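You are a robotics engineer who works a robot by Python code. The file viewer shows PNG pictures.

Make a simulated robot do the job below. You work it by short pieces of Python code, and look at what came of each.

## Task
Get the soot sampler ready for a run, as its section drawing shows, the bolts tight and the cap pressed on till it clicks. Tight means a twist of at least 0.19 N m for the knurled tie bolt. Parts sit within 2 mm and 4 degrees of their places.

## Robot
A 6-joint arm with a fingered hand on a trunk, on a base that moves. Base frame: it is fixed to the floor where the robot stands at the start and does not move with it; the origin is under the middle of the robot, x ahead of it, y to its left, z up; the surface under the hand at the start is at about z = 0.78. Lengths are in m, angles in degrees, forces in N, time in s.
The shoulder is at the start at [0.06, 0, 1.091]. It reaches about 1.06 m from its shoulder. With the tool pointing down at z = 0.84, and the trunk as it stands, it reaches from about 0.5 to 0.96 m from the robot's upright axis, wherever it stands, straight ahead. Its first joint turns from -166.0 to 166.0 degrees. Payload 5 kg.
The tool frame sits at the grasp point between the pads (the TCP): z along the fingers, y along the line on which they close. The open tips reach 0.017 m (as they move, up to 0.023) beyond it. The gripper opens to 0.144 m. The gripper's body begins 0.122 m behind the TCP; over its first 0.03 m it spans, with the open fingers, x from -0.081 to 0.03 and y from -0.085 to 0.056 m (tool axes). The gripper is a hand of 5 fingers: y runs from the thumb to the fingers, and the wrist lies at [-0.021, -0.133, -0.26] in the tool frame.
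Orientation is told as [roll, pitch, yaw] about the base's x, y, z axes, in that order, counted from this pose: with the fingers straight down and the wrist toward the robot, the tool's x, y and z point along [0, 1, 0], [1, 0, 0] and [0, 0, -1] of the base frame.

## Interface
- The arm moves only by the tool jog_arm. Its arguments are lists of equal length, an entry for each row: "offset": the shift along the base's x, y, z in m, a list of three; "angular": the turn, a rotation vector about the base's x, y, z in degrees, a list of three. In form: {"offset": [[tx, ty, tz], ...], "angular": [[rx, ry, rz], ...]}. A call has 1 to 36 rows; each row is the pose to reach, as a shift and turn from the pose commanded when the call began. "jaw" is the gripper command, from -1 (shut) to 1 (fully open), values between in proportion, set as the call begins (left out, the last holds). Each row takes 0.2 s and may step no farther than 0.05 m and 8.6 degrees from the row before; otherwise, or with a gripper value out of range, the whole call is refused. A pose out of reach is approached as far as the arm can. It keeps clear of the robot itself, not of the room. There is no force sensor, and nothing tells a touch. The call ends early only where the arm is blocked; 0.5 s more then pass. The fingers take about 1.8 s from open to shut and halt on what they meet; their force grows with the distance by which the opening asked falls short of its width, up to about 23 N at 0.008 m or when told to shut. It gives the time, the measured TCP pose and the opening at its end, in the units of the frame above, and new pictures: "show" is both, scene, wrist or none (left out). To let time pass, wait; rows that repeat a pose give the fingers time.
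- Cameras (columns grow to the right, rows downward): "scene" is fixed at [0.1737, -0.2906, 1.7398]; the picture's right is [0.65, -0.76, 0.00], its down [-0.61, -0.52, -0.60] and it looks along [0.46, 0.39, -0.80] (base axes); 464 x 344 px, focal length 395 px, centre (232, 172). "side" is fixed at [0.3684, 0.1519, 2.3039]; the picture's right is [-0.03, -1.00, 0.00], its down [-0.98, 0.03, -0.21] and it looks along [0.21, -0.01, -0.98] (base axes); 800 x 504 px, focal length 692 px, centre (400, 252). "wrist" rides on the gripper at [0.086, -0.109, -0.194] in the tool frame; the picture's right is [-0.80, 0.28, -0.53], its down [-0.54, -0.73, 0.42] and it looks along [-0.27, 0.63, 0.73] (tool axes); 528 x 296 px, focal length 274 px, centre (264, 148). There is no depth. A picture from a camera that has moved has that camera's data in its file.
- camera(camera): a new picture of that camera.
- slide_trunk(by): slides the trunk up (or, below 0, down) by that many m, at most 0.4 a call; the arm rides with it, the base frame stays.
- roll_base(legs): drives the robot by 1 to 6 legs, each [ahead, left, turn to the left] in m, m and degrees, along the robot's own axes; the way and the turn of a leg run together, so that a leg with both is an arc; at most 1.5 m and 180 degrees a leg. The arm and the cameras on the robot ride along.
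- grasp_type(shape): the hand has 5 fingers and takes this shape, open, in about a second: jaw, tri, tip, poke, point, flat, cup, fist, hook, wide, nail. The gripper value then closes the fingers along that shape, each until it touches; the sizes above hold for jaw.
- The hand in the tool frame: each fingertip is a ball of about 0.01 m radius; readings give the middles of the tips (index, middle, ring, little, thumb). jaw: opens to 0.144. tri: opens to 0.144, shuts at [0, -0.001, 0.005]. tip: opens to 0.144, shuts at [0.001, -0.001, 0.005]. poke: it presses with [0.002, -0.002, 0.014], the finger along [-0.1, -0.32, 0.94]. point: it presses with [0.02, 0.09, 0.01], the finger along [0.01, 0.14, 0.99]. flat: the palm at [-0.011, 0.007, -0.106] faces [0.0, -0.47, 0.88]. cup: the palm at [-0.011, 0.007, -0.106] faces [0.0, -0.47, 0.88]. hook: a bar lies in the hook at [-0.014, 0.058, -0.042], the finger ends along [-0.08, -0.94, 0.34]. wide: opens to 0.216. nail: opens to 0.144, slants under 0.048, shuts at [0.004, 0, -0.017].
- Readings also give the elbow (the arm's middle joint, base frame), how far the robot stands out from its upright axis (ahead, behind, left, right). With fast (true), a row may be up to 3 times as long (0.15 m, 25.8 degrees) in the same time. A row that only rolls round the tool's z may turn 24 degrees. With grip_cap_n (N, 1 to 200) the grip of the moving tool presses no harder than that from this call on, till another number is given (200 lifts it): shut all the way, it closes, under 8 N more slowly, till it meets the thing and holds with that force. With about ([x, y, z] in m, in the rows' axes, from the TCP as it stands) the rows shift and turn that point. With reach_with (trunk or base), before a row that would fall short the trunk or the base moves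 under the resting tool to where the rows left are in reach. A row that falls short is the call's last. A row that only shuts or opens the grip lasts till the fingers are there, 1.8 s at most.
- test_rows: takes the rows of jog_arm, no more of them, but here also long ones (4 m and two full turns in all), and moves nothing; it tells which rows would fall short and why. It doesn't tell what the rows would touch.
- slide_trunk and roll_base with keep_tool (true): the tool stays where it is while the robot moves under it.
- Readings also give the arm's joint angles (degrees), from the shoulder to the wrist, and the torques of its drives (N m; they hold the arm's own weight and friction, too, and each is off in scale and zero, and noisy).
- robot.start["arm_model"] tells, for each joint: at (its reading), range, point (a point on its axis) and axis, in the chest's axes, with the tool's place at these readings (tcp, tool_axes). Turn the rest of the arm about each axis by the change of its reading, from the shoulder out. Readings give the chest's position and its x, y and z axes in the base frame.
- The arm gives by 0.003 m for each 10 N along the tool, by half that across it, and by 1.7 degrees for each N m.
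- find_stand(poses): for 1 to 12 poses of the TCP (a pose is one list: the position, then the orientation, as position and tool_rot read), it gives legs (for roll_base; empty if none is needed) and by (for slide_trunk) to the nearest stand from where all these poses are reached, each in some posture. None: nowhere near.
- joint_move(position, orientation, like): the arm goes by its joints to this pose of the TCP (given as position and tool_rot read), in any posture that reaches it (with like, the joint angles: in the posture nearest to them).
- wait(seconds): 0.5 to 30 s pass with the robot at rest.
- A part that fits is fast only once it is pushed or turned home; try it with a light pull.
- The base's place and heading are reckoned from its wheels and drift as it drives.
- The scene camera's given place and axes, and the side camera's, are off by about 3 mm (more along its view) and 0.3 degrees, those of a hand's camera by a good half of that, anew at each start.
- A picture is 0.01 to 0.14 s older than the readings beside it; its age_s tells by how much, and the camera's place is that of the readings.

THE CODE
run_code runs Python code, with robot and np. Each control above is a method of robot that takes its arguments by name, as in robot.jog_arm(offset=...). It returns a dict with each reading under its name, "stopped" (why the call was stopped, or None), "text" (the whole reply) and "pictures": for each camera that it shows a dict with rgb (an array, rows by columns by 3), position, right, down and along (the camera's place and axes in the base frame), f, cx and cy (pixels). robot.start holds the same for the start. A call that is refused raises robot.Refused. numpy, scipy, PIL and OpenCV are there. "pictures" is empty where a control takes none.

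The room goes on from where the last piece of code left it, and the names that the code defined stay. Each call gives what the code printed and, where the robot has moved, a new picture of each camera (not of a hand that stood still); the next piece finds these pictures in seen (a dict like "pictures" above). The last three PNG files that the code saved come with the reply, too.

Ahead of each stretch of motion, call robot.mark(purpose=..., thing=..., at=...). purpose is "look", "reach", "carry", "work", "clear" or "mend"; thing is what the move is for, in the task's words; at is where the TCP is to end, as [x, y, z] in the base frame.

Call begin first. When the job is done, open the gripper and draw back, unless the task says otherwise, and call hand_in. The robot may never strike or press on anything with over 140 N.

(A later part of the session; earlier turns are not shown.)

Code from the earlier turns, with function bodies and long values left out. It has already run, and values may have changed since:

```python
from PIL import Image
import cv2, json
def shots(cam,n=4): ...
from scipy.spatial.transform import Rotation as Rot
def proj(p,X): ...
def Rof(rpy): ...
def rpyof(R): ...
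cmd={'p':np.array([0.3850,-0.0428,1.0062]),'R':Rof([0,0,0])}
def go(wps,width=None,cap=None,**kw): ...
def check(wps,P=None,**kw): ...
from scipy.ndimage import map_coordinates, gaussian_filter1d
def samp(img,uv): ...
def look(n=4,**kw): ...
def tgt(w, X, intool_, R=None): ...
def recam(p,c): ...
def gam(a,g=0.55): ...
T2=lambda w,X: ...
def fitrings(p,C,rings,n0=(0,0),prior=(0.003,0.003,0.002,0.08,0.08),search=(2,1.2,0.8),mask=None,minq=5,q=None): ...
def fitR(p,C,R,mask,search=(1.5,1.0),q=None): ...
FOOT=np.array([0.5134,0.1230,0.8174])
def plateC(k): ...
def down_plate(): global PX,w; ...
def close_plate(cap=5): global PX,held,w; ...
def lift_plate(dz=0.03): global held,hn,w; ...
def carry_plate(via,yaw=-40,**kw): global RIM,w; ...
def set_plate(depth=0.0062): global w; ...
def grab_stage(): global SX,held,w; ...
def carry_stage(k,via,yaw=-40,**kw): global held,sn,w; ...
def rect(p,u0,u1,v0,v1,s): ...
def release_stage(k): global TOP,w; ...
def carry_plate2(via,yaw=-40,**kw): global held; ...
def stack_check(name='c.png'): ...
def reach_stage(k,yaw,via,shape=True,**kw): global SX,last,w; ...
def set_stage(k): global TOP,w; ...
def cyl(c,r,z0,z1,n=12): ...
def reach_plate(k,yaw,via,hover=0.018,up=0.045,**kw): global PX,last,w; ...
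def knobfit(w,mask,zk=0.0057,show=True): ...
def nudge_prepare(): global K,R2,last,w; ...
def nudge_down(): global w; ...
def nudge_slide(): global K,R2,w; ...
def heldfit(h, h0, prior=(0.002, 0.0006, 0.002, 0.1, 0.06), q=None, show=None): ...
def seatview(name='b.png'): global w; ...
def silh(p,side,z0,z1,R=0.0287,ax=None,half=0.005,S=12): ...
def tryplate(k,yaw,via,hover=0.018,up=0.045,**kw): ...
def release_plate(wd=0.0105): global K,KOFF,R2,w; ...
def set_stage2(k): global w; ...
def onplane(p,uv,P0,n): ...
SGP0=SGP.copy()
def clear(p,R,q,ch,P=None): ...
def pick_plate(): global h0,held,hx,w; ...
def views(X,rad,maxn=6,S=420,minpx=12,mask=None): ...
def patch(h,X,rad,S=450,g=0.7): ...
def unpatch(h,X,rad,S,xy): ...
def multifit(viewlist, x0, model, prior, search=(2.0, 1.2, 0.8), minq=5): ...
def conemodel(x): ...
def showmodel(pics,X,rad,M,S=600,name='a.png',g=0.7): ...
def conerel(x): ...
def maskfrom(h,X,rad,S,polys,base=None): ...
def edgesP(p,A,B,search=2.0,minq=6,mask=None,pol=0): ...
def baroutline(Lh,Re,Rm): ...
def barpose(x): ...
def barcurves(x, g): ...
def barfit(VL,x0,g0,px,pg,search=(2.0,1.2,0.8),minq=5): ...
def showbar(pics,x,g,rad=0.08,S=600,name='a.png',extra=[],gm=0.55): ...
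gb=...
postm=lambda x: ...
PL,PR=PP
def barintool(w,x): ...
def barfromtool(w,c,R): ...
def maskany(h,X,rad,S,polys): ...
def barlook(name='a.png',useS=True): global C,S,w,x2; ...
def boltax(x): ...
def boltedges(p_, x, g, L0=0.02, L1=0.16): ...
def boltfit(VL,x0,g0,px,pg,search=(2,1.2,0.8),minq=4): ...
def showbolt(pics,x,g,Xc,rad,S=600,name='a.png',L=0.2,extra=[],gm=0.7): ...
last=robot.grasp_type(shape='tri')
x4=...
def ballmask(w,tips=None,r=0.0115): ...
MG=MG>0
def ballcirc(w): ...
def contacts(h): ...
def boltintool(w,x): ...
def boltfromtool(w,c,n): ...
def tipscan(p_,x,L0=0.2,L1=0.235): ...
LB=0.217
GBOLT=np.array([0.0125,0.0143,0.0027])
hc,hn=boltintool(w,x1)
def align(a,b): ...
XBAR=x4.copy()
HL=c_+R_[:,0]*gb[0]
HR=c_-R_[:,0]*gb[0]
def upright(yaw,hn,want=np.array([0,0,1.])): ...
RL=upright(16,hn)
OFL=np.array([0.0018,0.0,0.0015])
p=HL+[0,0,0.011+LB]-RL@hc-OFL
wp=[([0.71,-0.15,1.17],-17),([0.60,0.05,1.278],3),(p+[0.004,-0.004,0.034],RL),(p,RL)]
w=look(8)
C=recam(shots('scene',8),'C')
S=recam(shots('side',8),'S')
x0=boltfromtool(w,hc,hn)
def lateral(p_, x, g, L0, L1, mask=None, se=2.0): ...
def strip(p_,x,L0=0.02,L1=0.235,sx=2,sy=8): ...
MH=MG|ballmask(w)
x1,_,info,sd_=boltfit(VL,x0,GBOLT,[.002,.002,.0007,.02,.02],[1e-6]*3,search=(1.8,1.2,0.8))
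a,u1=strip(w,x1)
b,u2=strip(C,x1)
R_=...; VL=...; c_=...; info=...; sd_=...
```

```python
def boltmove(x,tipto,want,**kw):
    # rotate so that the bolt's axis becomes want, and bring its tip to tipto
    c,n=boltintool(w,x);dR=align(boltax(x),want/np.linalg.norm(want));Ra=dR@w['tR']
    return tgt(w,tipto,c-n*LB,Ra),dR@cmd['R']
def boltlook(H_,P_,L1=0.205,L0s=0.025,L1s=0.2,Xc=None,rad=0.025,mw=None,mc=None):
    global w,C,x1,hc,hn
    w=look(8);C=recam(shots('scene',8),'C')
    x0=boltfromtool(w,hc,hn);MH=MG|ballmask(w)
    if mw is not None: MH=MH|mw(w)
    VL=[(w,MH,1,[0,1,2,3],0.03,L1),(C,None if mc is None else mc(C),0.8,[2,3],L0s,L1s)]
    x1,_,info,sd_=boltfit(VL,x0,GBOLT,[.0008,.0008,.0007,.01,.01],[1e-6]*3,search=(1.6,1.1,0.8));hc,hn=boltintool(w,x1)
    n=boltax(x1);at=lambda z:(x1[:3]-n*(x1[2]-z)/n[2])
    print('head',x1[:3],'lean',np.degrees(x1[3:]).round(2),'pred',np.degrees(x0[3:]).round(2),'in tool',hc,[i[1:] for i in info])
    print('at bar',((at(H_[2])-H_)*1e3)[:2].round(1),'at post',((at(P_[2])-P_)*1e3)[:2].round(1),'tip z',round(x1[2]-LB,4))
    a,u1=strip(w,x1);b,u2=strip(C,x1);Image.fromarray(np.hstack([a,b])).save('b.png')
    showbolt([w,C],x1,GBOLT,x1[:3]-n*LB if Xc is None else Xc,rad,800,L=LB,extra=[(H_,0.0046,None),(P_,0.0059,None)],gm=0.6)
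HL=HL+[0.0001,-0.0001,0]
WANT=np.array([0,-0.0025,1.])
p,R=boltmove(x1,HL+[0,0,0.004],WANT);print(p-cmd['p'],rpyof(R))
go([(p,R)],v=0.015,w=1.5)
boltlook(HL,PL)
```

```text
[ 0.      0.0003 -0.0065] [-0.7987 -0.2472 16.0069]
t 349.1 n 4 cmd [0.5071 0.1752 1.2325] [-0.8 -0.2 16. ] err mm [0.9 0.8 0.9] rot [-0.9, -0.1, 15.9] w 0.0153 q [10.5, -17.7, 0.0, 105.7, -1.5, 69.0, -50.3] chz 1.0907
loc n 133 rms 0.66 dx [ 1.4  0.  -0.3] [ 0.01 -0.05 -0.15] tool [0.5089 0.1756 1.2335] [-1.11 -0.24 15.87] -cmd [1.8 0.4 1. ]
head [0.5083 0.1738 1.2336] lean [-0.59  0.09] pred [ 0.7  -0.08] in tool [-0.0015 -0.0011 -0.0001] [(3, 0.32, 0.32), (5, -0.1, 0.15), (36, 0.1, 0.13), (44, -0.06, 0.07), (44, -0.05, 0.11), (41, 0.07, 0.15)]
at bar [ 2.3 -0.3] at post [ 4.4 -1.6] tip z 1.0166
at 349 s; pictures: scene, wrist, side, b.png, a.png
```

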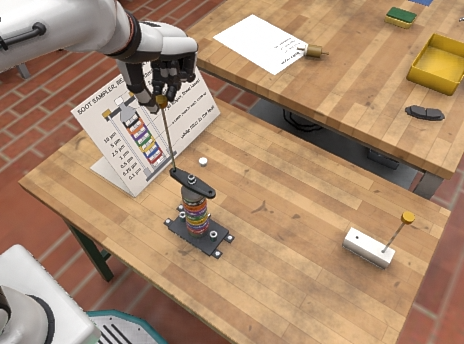

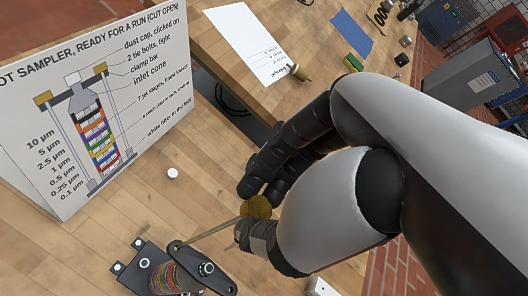

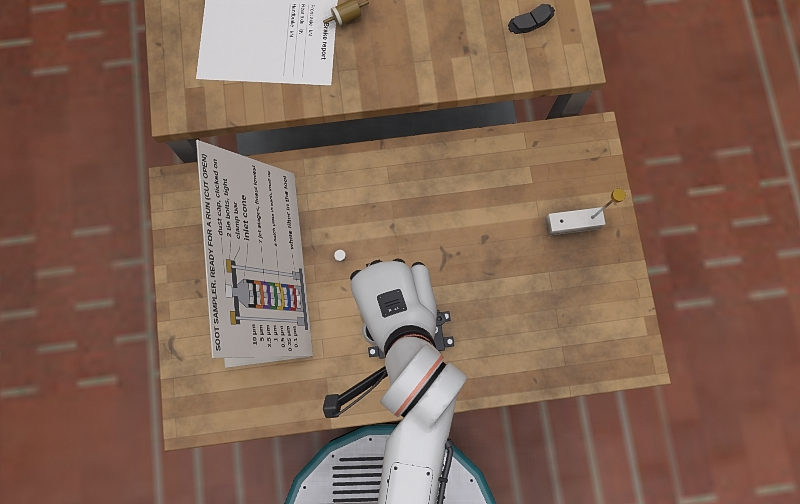

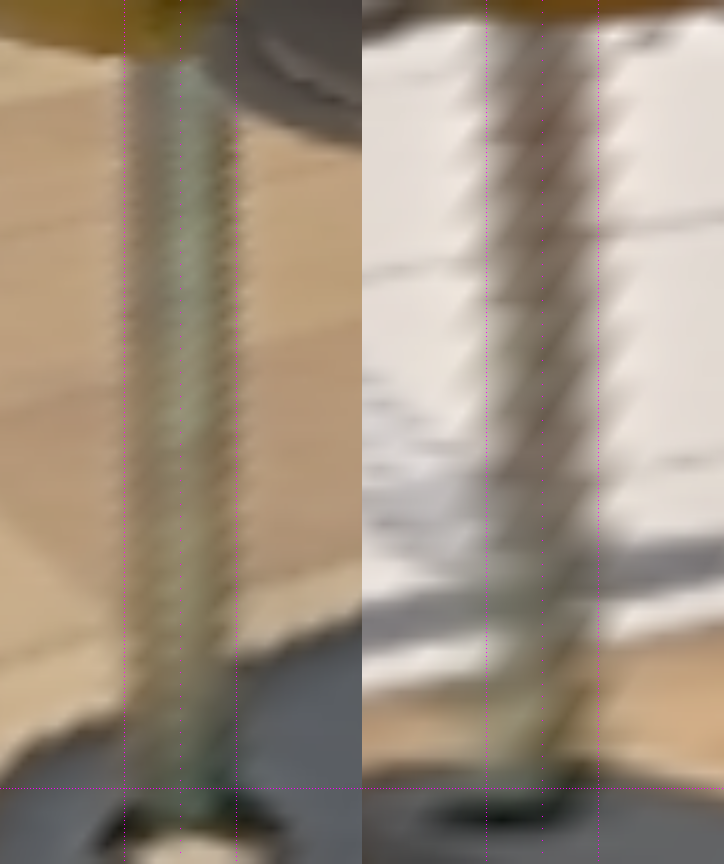

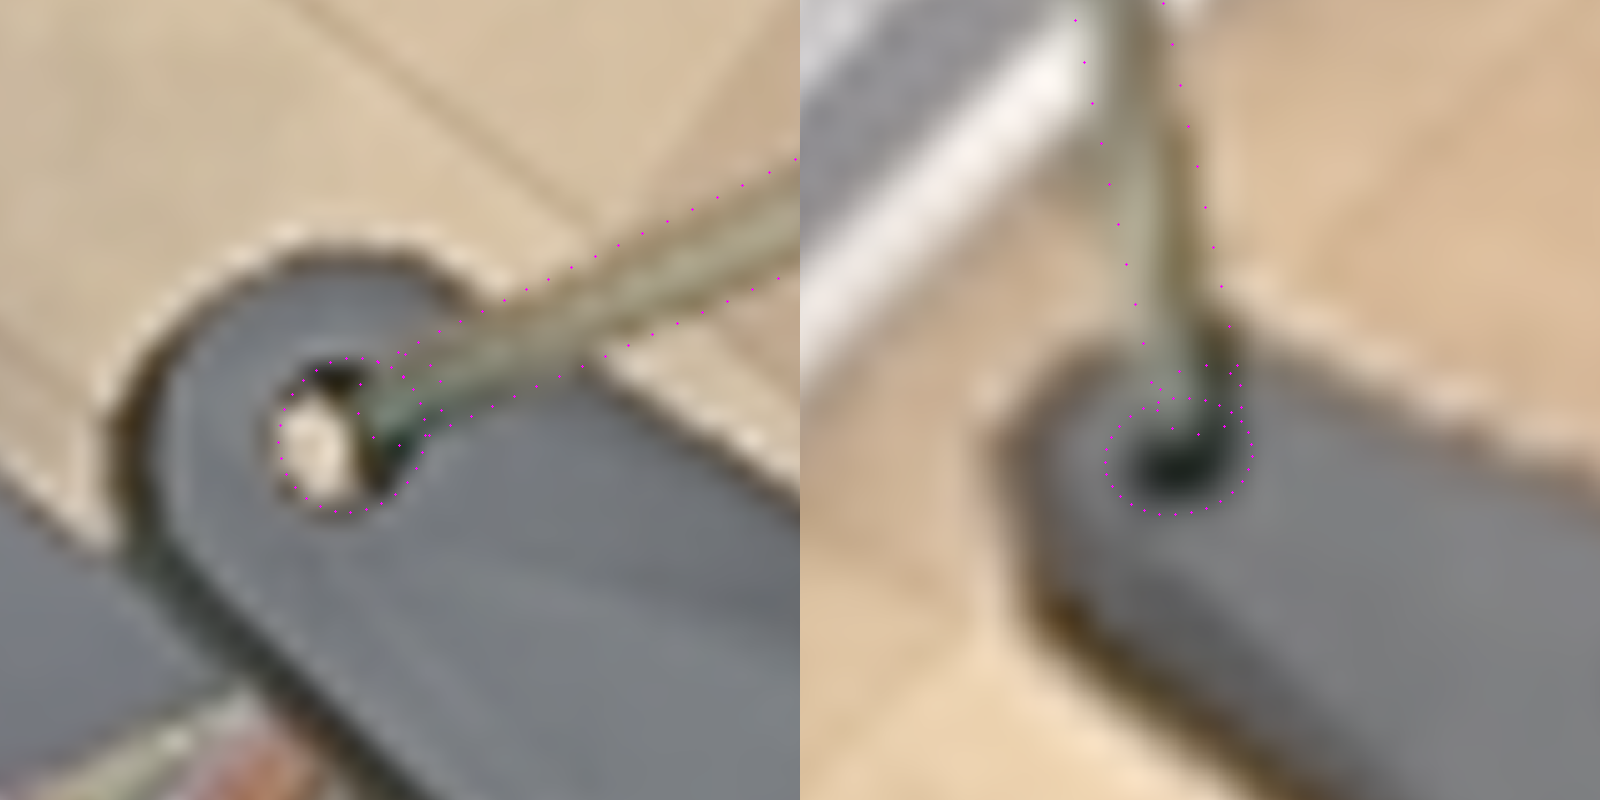

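```python
p,R=boltmove(x1,HL+[0,0,0.003],WANT);print(p-cmd['p'],rpyof(R))
go([(p,R),(p-[0,0,0.014],R)],v=0.012,w=1.5,blend=0.001)
print(last['fingertips'],last['joint torques'])
boltlook(HL,PL,L1=0.19,L1s=0.185,Xc=HL)
```

```text
[ 0.     -0.0006 -0.0008] [-0.4102  0.2592 16.0084]
t 351.0 n 8 cmd [0.5071 0.1746 1.2177] [-0.4  0.3 16. ] err mm [ 0.5 -1.3 -0.6] rot [-0.5, 0.2, 15.9] w 0.0153 q [10.9, -17.5, 0.0, 107.6, -0.1, 67.3, -50.8] chz 1.0907
[[0.012, 0.0138, 0.0051], [-0.0132, 0.0184, 0.0049], [-0.0357, -0.0066, -0.0935], [-0.0524, -0.0077, -0.0999], [-0.0009, -0.0202, 0.0037]] [0.75, -13.03, -1.69, -18.96, 1.4, -1.31, -0.14]
loc n 146 rms 0.67 dx [ 0.5  0.6 -0.9] [-0.09 -0.   -0.03] tool [0.5095 0.1744 1.2181] [-0.64  0.05 15.88] -cmd [ 2.4 -0.2  0.4]
head [0.5089 0.1725 1.2181] lean [-0.08 -0.36] pred [-0.19 -0.28] in tool [-0.0016 -0.0011  0.0001] [(3, 0.29, 0.29), (5, -0.08, 0.1), (34, 0.06, 0.16), (39, -0.08, 0.08), (40, -0.08, 0.09), (39, 0.05, 0.1)]
at bar [0.8 0.1] at post [1.2 0.3] tip z 1.0011
at 351 s; pictures: scene, wrist, side, b.png, a.png
```

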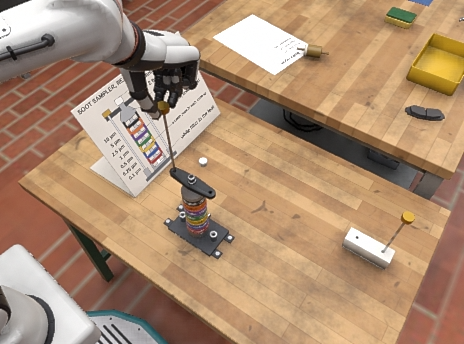

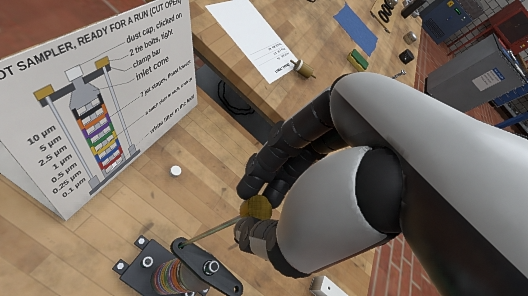

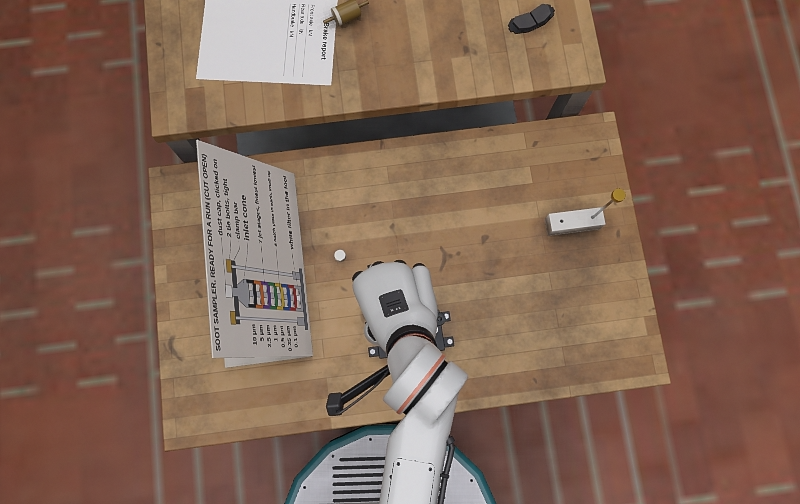

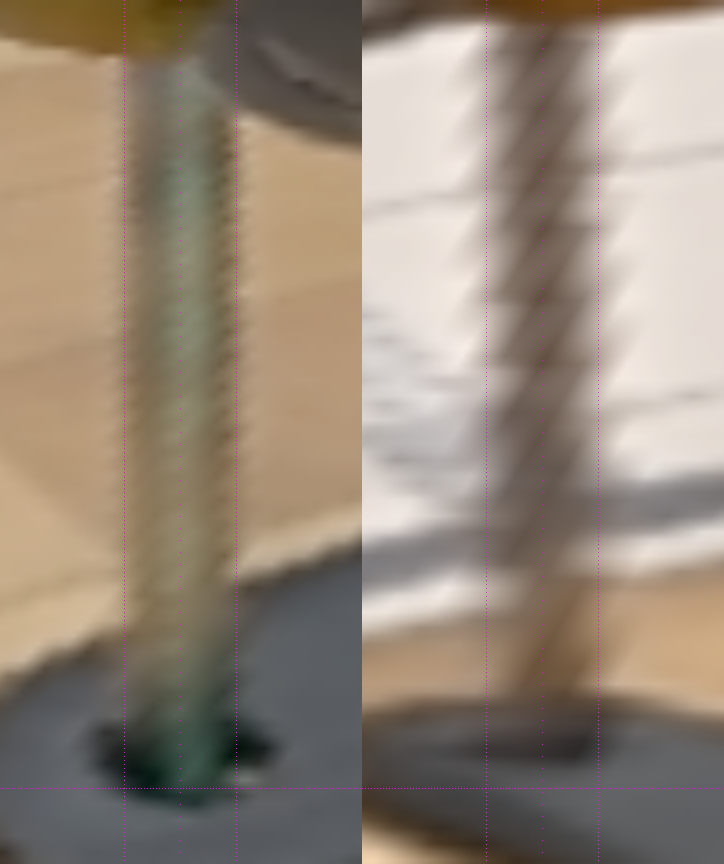

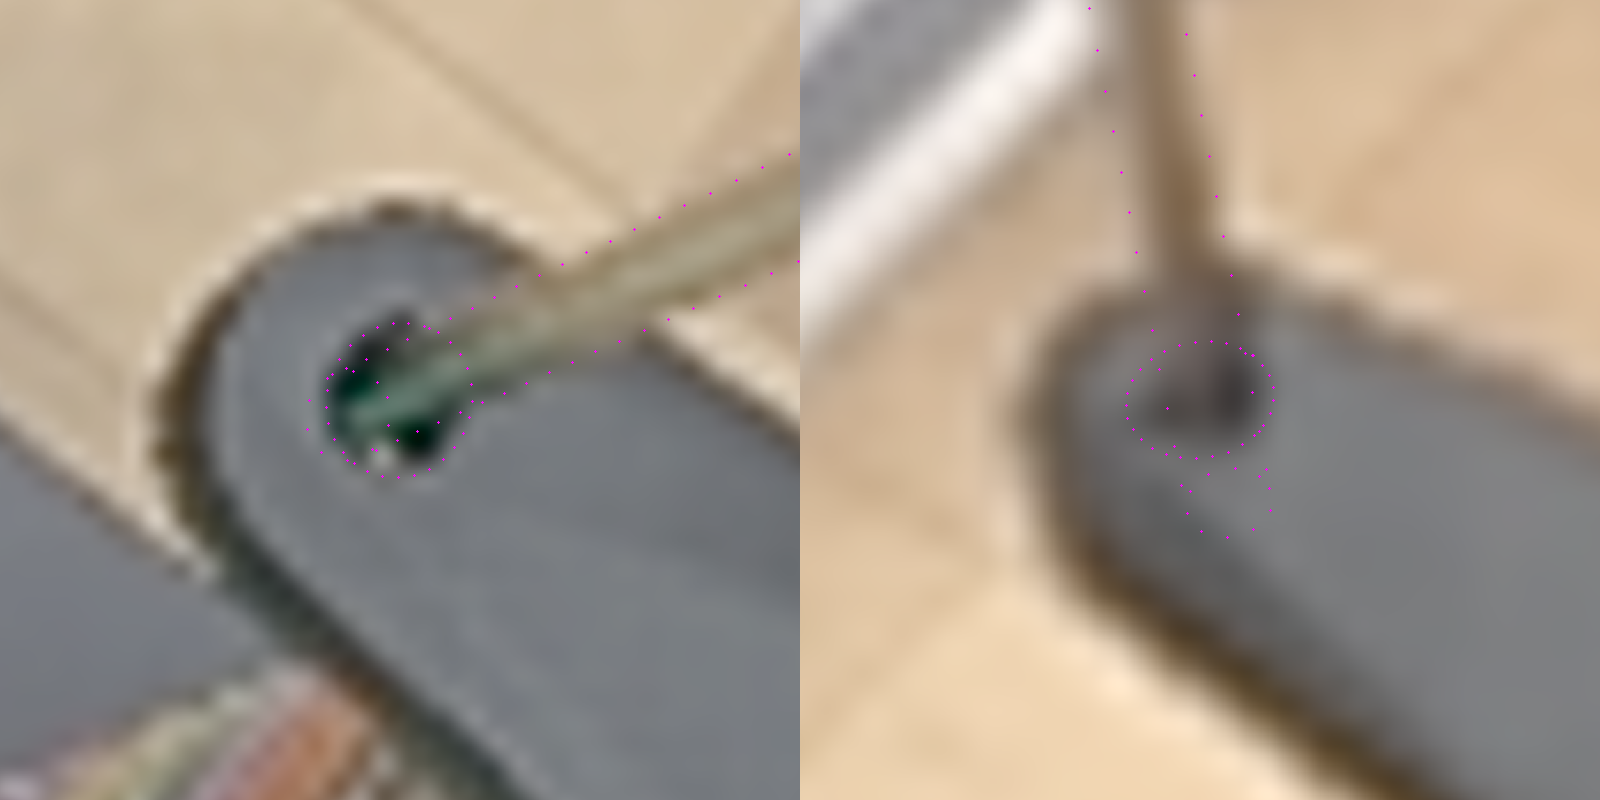

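```python
def onaxis(H_,P_,z,f=0.7):
    # point at height z on a line from the post to near the bar's hole
    t=(z-P_[2])/(H_[2]-P_[2]);return np.r_[P_[:2]+(H_[:2]-P_[:2])*f*t,z]
WANT=onaxis(HL,PL,1.0)-onaxis(HL,PL,0.9)
p,R=boltmove(x1,onaxis(HL,PL,0.915),WANT);print(p-cmd['p'],rpyof(R))
go([(p,R)],v=0.06,acc=0.15,w=2)
print(last['fingertips'],last['joint torques'])
def barmask(p_,pad=0.002):
    m=np.zeros(p_['rgb'].shape[:2],np.uint8);Cv,_=barcurves(XBAR,gb+np.r_[0,pad,pad,0,0,0,0])
    uv=proj(p_,np.vstack([Cv[0][0],Cv[1][0]]));cv2.fillConvexPoly(m,cv2.convexHull(np.round(uv).astype(np.int32)),1);return m>0
def stackmask(p_):
    m=barmask(p_).astype(np.uint8);uv=proj(p_,cyl(FOOT,0.031,0.8,0.982,24));cv2.fillConvexPoly(m,cv2.convexHull(np.round(uv).astype(np.int32)),1);return m>0
boltlook(HL,PL,L1=0.205,L1s=0.205,Xc=HL-[0,0,0.02],rad=0.09,mw=barmask,mc=stackmask)
xx,_,info,sd_=barfit([(w,MG,1,[0,1]),(C,None,0.7,[0,1])],XBAR,gb,[.002,.002,0.0005,.03,0.02,0.02],[1e-6]*7,search=(1.5,0.8));print(xx[:3],np.degrees(xx[3:]),[i[1:] for i in info])
```

```text
[-0.0005  0.001  -0.0861] [-0.5244  0.3892 16.0082]
t 353.4 n 10 cmd [0.5066 0.1756 1.1316] [-0.5  0.4 16. ] err mm [ 0.6 -0.7 -0.8] rot [-0.5, 0.1, 15.9] w 0.0155 q [10.7, -17.5, 0.0, 119.7, 7.3, 53.5, -51.6] chz 1.0908
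[[0.0134, 0.0143, 0.0051], [-0.0123, 0.0182, 0.0054], [-0.0357, -0.0066, -0.0935], [-0.0524, -0.0077, -0.0999], [-0.0004, -0.0205, 0.0041]] [0.82, -12.51, -1.74, -18.81, 1.39, -1.29, -0.15]
loc n 143 rms 0.7 dx [ 0.   1.7 -0.8] [-0.04 -0.09 -0.05] tool [0.5089 0.1751 1.1321] [-0.63  0.   15.87] -cmd [ 2.4 -0.5  0.5]
head [0.5079 0.1737 1.1322] lean [-0.69  0.05] pred [-0.12 -0.38] in tool [-0.0011 -0.0014 -0.0001] [(4, -0.0, 0.06), (5, 0.07, 0.19), (15, 0.18, 0.18), (24, -0.07, 0.07), (26, 0.0, 0.07), (29, -0.05, 0.19)]
at bar [ 1.  -0.1] at post [ 3.4 -1.4] tip z 0.9152
[0.5138 0.1222 1.0129] [94.5691 -0.9436  0.2244] [(15, 0.02, 0.09), (32, 0.05, 0.06), (58, -0.09, 0.1), (56, -0.2, 0.2)]
at 353 s; pictures: scene, wrist, side, b.png, a.png
```

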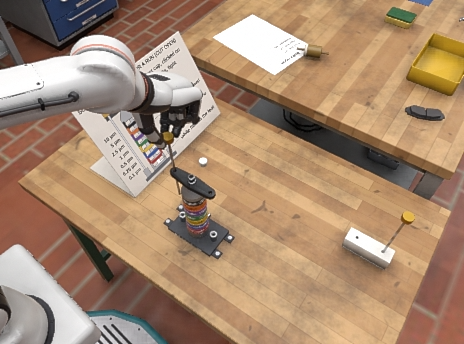

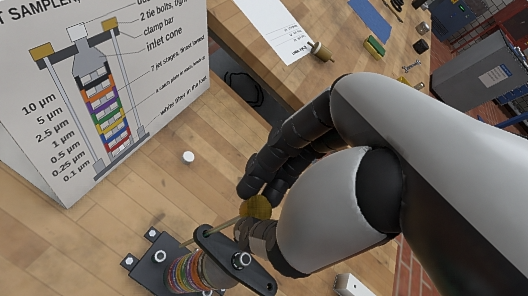

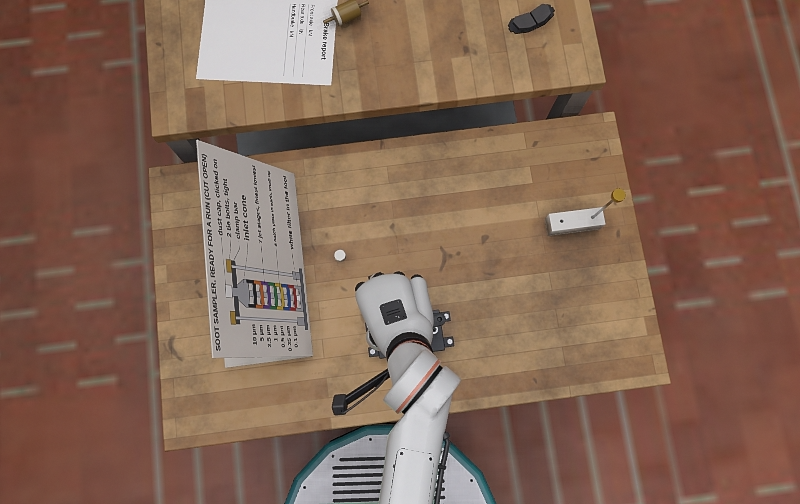

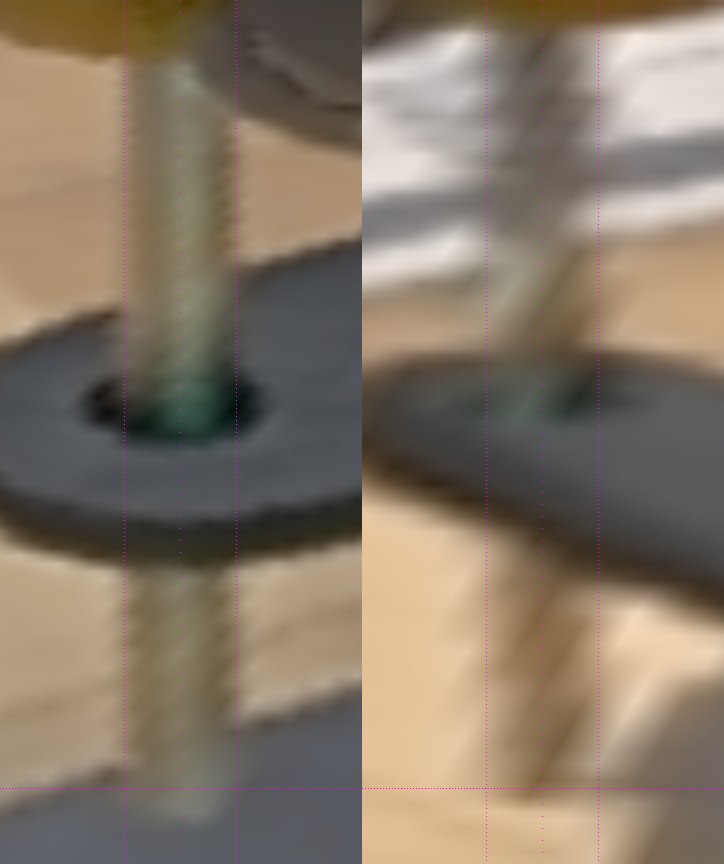

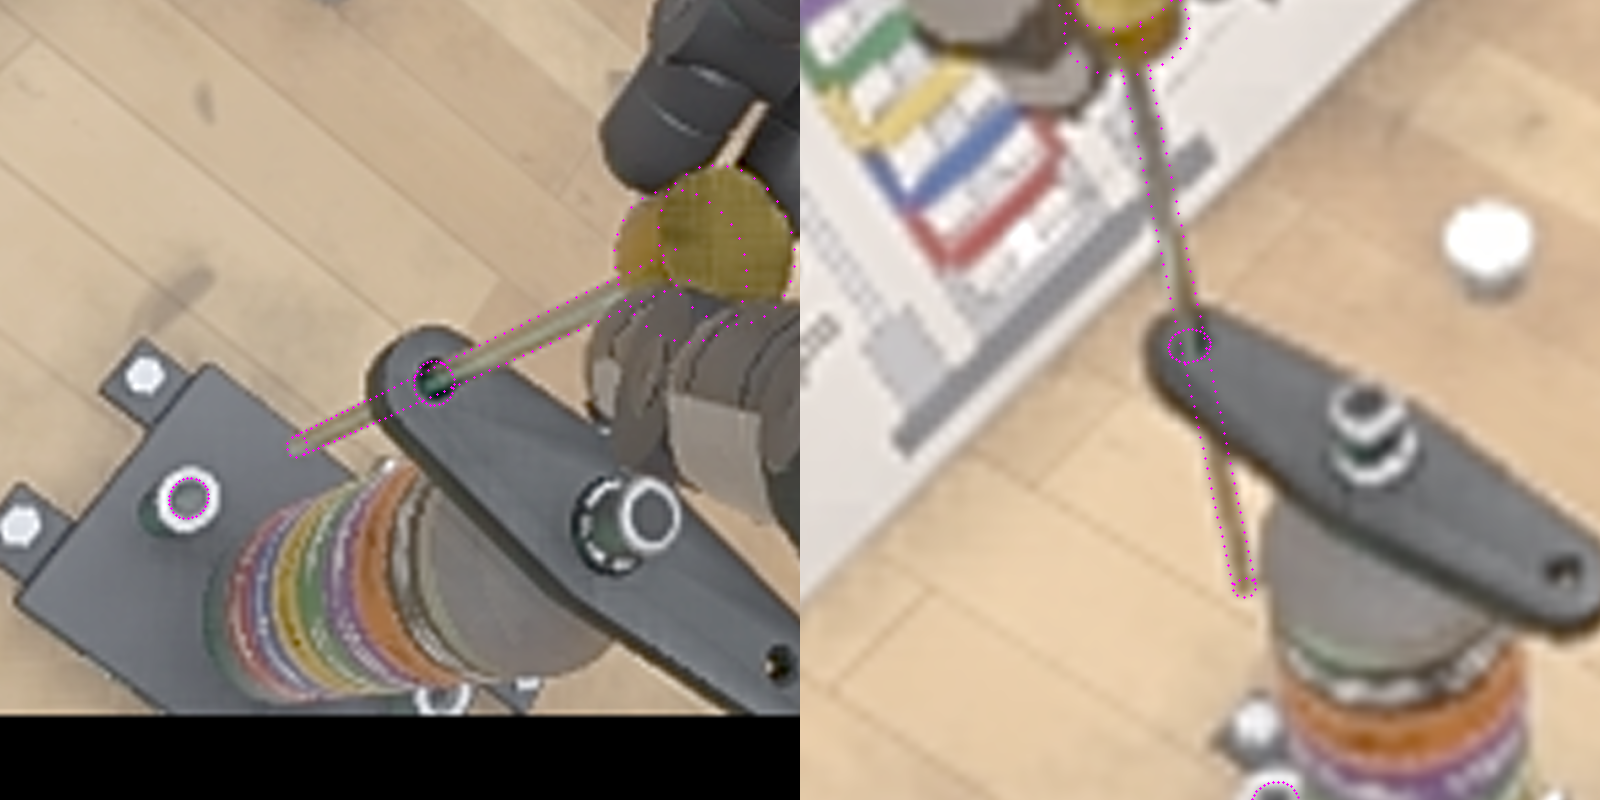

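```python
XBAR[3]=xx[3]
W2=WANT/np.linalg.norm(WANT)+[0.002,0,0]
p,R=boltmove(x1,onaxis(HL,PL,0.826)+[-0.0004,0,0],W2);print(p-cmd['p'],rpyof(R))
pm=cmd['p']+(p-cmd['p'])*0.3
go([(pm,R),(p,R)],v=0.06,acc=0.15,w=2,blend=0.005)
print(last['fingertips'],last['joint torques'])
boltlook(HL,PL,L1=0.2,L1s=0.2,Xc=PL+[0,0,0.01],rad=0.03,mw=barmask,mc=barmask)
showbolt([w,C],x1,GBOLT,HL,0.075,800,'c.png',L=LB,gm=0.6);
```

```text
[ 0.0004  0.0002 -0.0892] [-0.0406  1.1025 16.017 ]
t 355.7 n 10 cmd [0.507  0.1758 1.0424] [-0.   1.1 16. ] err mm [ 0.4 -1.1  0.3] rot [-0.1, 1.1, 15.9] w 0.0165 q [10.6, -13.3, 0.0, 128.5, 16.7, 40.5, -55.3] chz 1.0907
[[0.0116, 0.0133, 0.0044], [-0.0125, 0.0188, 0.0041], [-0.0357, -0.0066, -0.0935], [-0.0524, -0.0077, -0.0999], [0.0011, -0.0201, 0.0037]] [0.86, -13.94, -1.76, -18.01, 1.28, -1.14, -0.16]
loc n 161 rms 0.92 dx [1.1 0.2 0.5] [-0.01 -0.08 -0.08] tool [0.5092 0.1753 1.0441] [-0.26  1.   15.89] -cmd [ 2.2 -0.5  1.7]
head [0.5084 0.1743 1.0443] lean [-0.26 -0.05] pred [ 0.37 -0.03] in tool [-0.0008 -0.0011 -0.0002] [(3, -0.06, 0.06), (29, 0.09, 0.11), (28, -0.13, 0.19), (26, -0.1, 0.11), (31, 0.14, 0.15)]
at bar [0.1 0.6] at post [ 1.1 -0.3] tip z 0.8273
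at 356 s; pictures: scene, wrist, side, b.png, a.png, c.png
```

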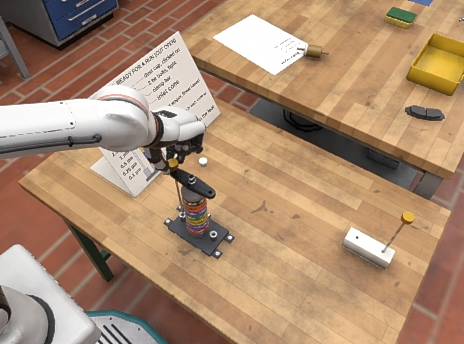

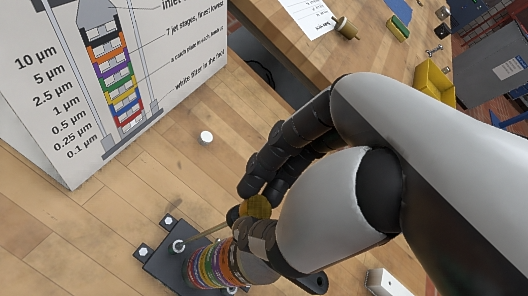

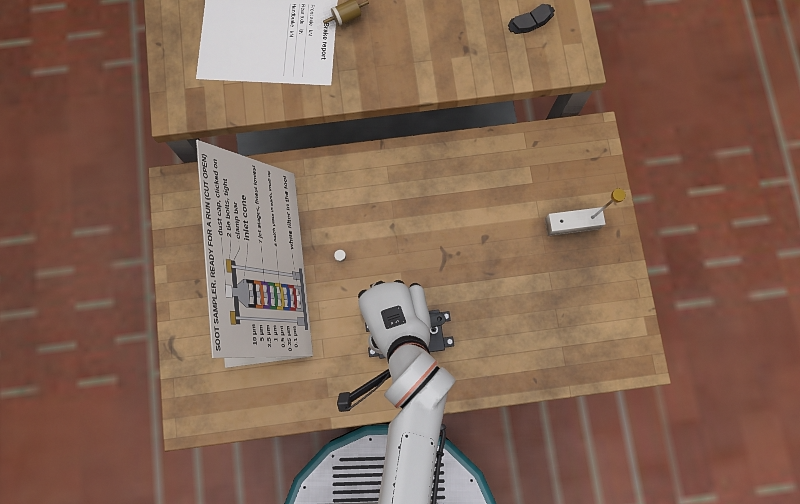

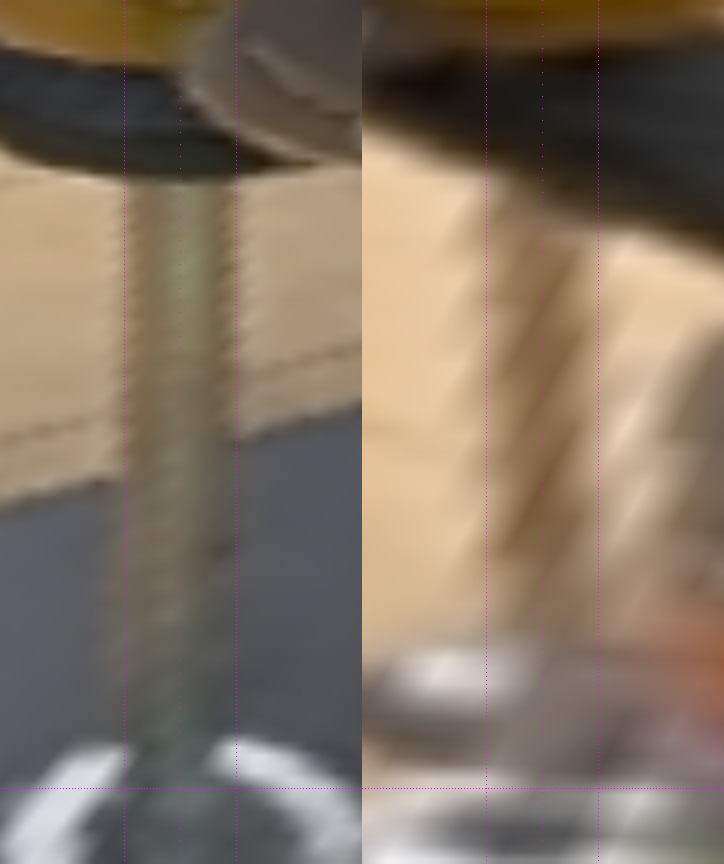

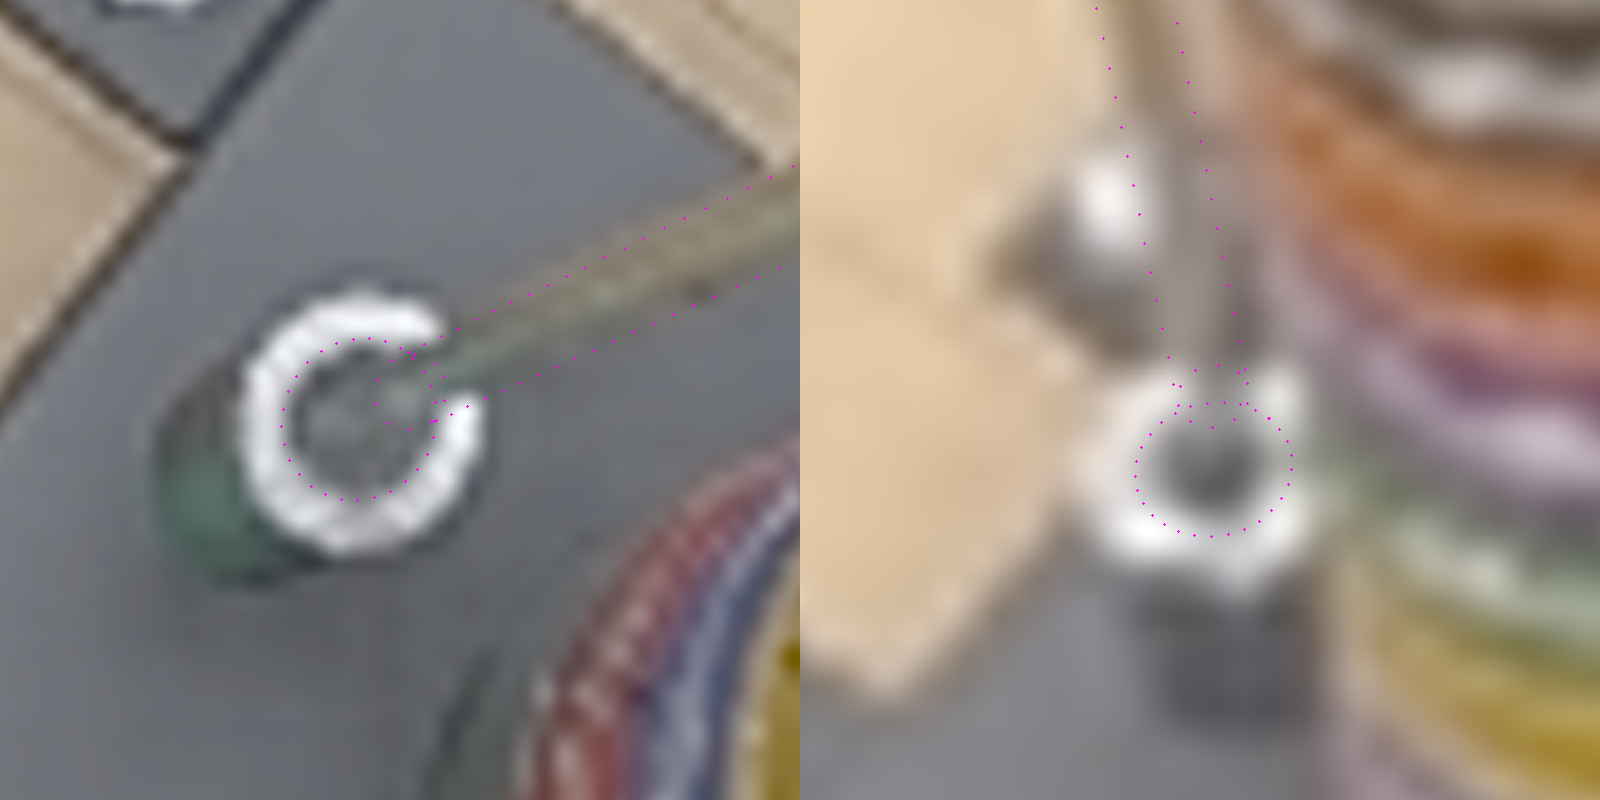

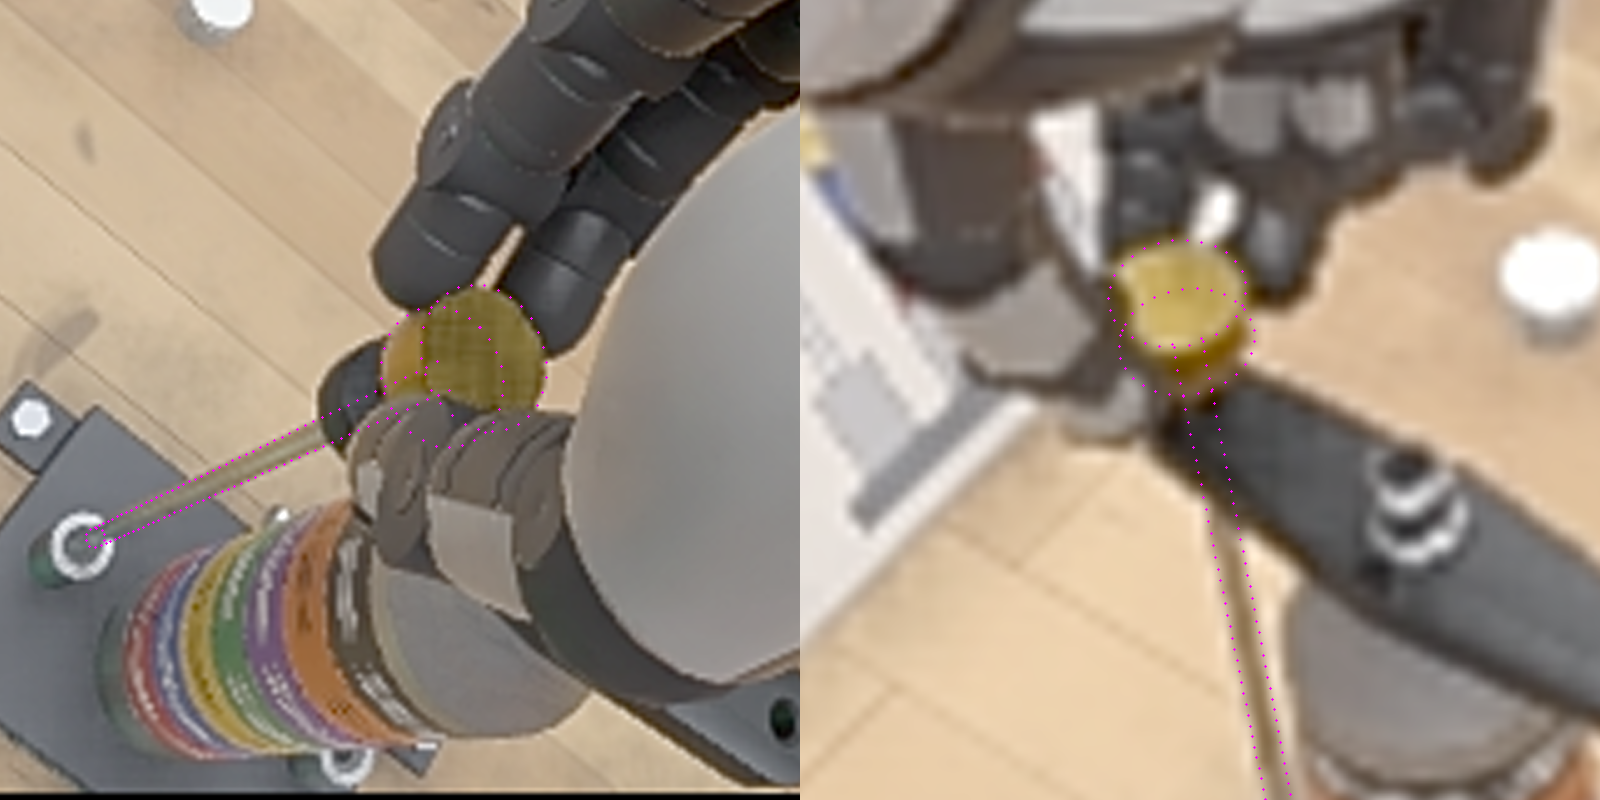

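```python
p,R=boltmove(x1,np.r_[PL[:2]+[-0.0002,0],0.8130],np.array([0.001,-0.001,1.]));print(p-cmd['p'],rpyof(R))
pm=cmd['p']+(p-cmd['p'])*0.3
go([(pm,R),(p,R)],v=0.012,w=1,blend=0.002,v1=0.006,d1=0.004)
print(last['fingertips'],last['joint torques'])
boltlook(HL,PL,L1=0.19,L1s=0.18,Xc=PL+[0,0,0.01],rad=0.03,mw=barmask,mc=barmask)
showbolt([w,C],x1,GBOLT,HL,0.075,800,'c.png',L=LB,gm=0.6);
```

```text
[-0.0001  0.0002 -0.0143] [ 0.0522  1.4078 16.0193]
t 357.7 n 8 cmd [0.507  0.1761 1.0281] [ 0.1  1.4 16. ] err mm [ 0.4 -0.2 -0.4] rot [0.3, 1.3, 16.0] w 0.0165 q [10.7, -12.1, 0.0, 129.4, 18.8, 38.8, -56.6] chz 1.0908
[[0.0116, 0.0133, 0.0044], [-0.0125, 0.0188, 0.0041], [-0.0357, -0.0066, -0.0935], [-0.0524, -0.0077, -0.0999], [0.0011, -0.0201, 0.0037]] [0.47, -13.11, -1.8, -16.94, 1.0, -0.73, -0.14]
loc n 170 rms 0.92 dx [1.4 0.1 1. ] [-0.11 -0.06  0.01] tool [0.5095 0.1758 1.0304] [ 0.16  1.21 15.86] -cmd [ 2.5 -0.3  2.4]
head [0.508  0.1738 1.0307] lean [-0.14 -0.55] pred [ 0.06 -0.4 ] in tool [-0.0014 -0.002  -0.0002] [(26, -0.05, 0.43), (34, 0.04, 0.1), (28, -0.07, 0.07), (30, 0.05, 0.17)]
at bar [-0.4  0.3] at post [0.2 1.1] tip z 0.8137
at 358 s; pictures: scene, wrist, side, b.png, a.png, c.png
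```

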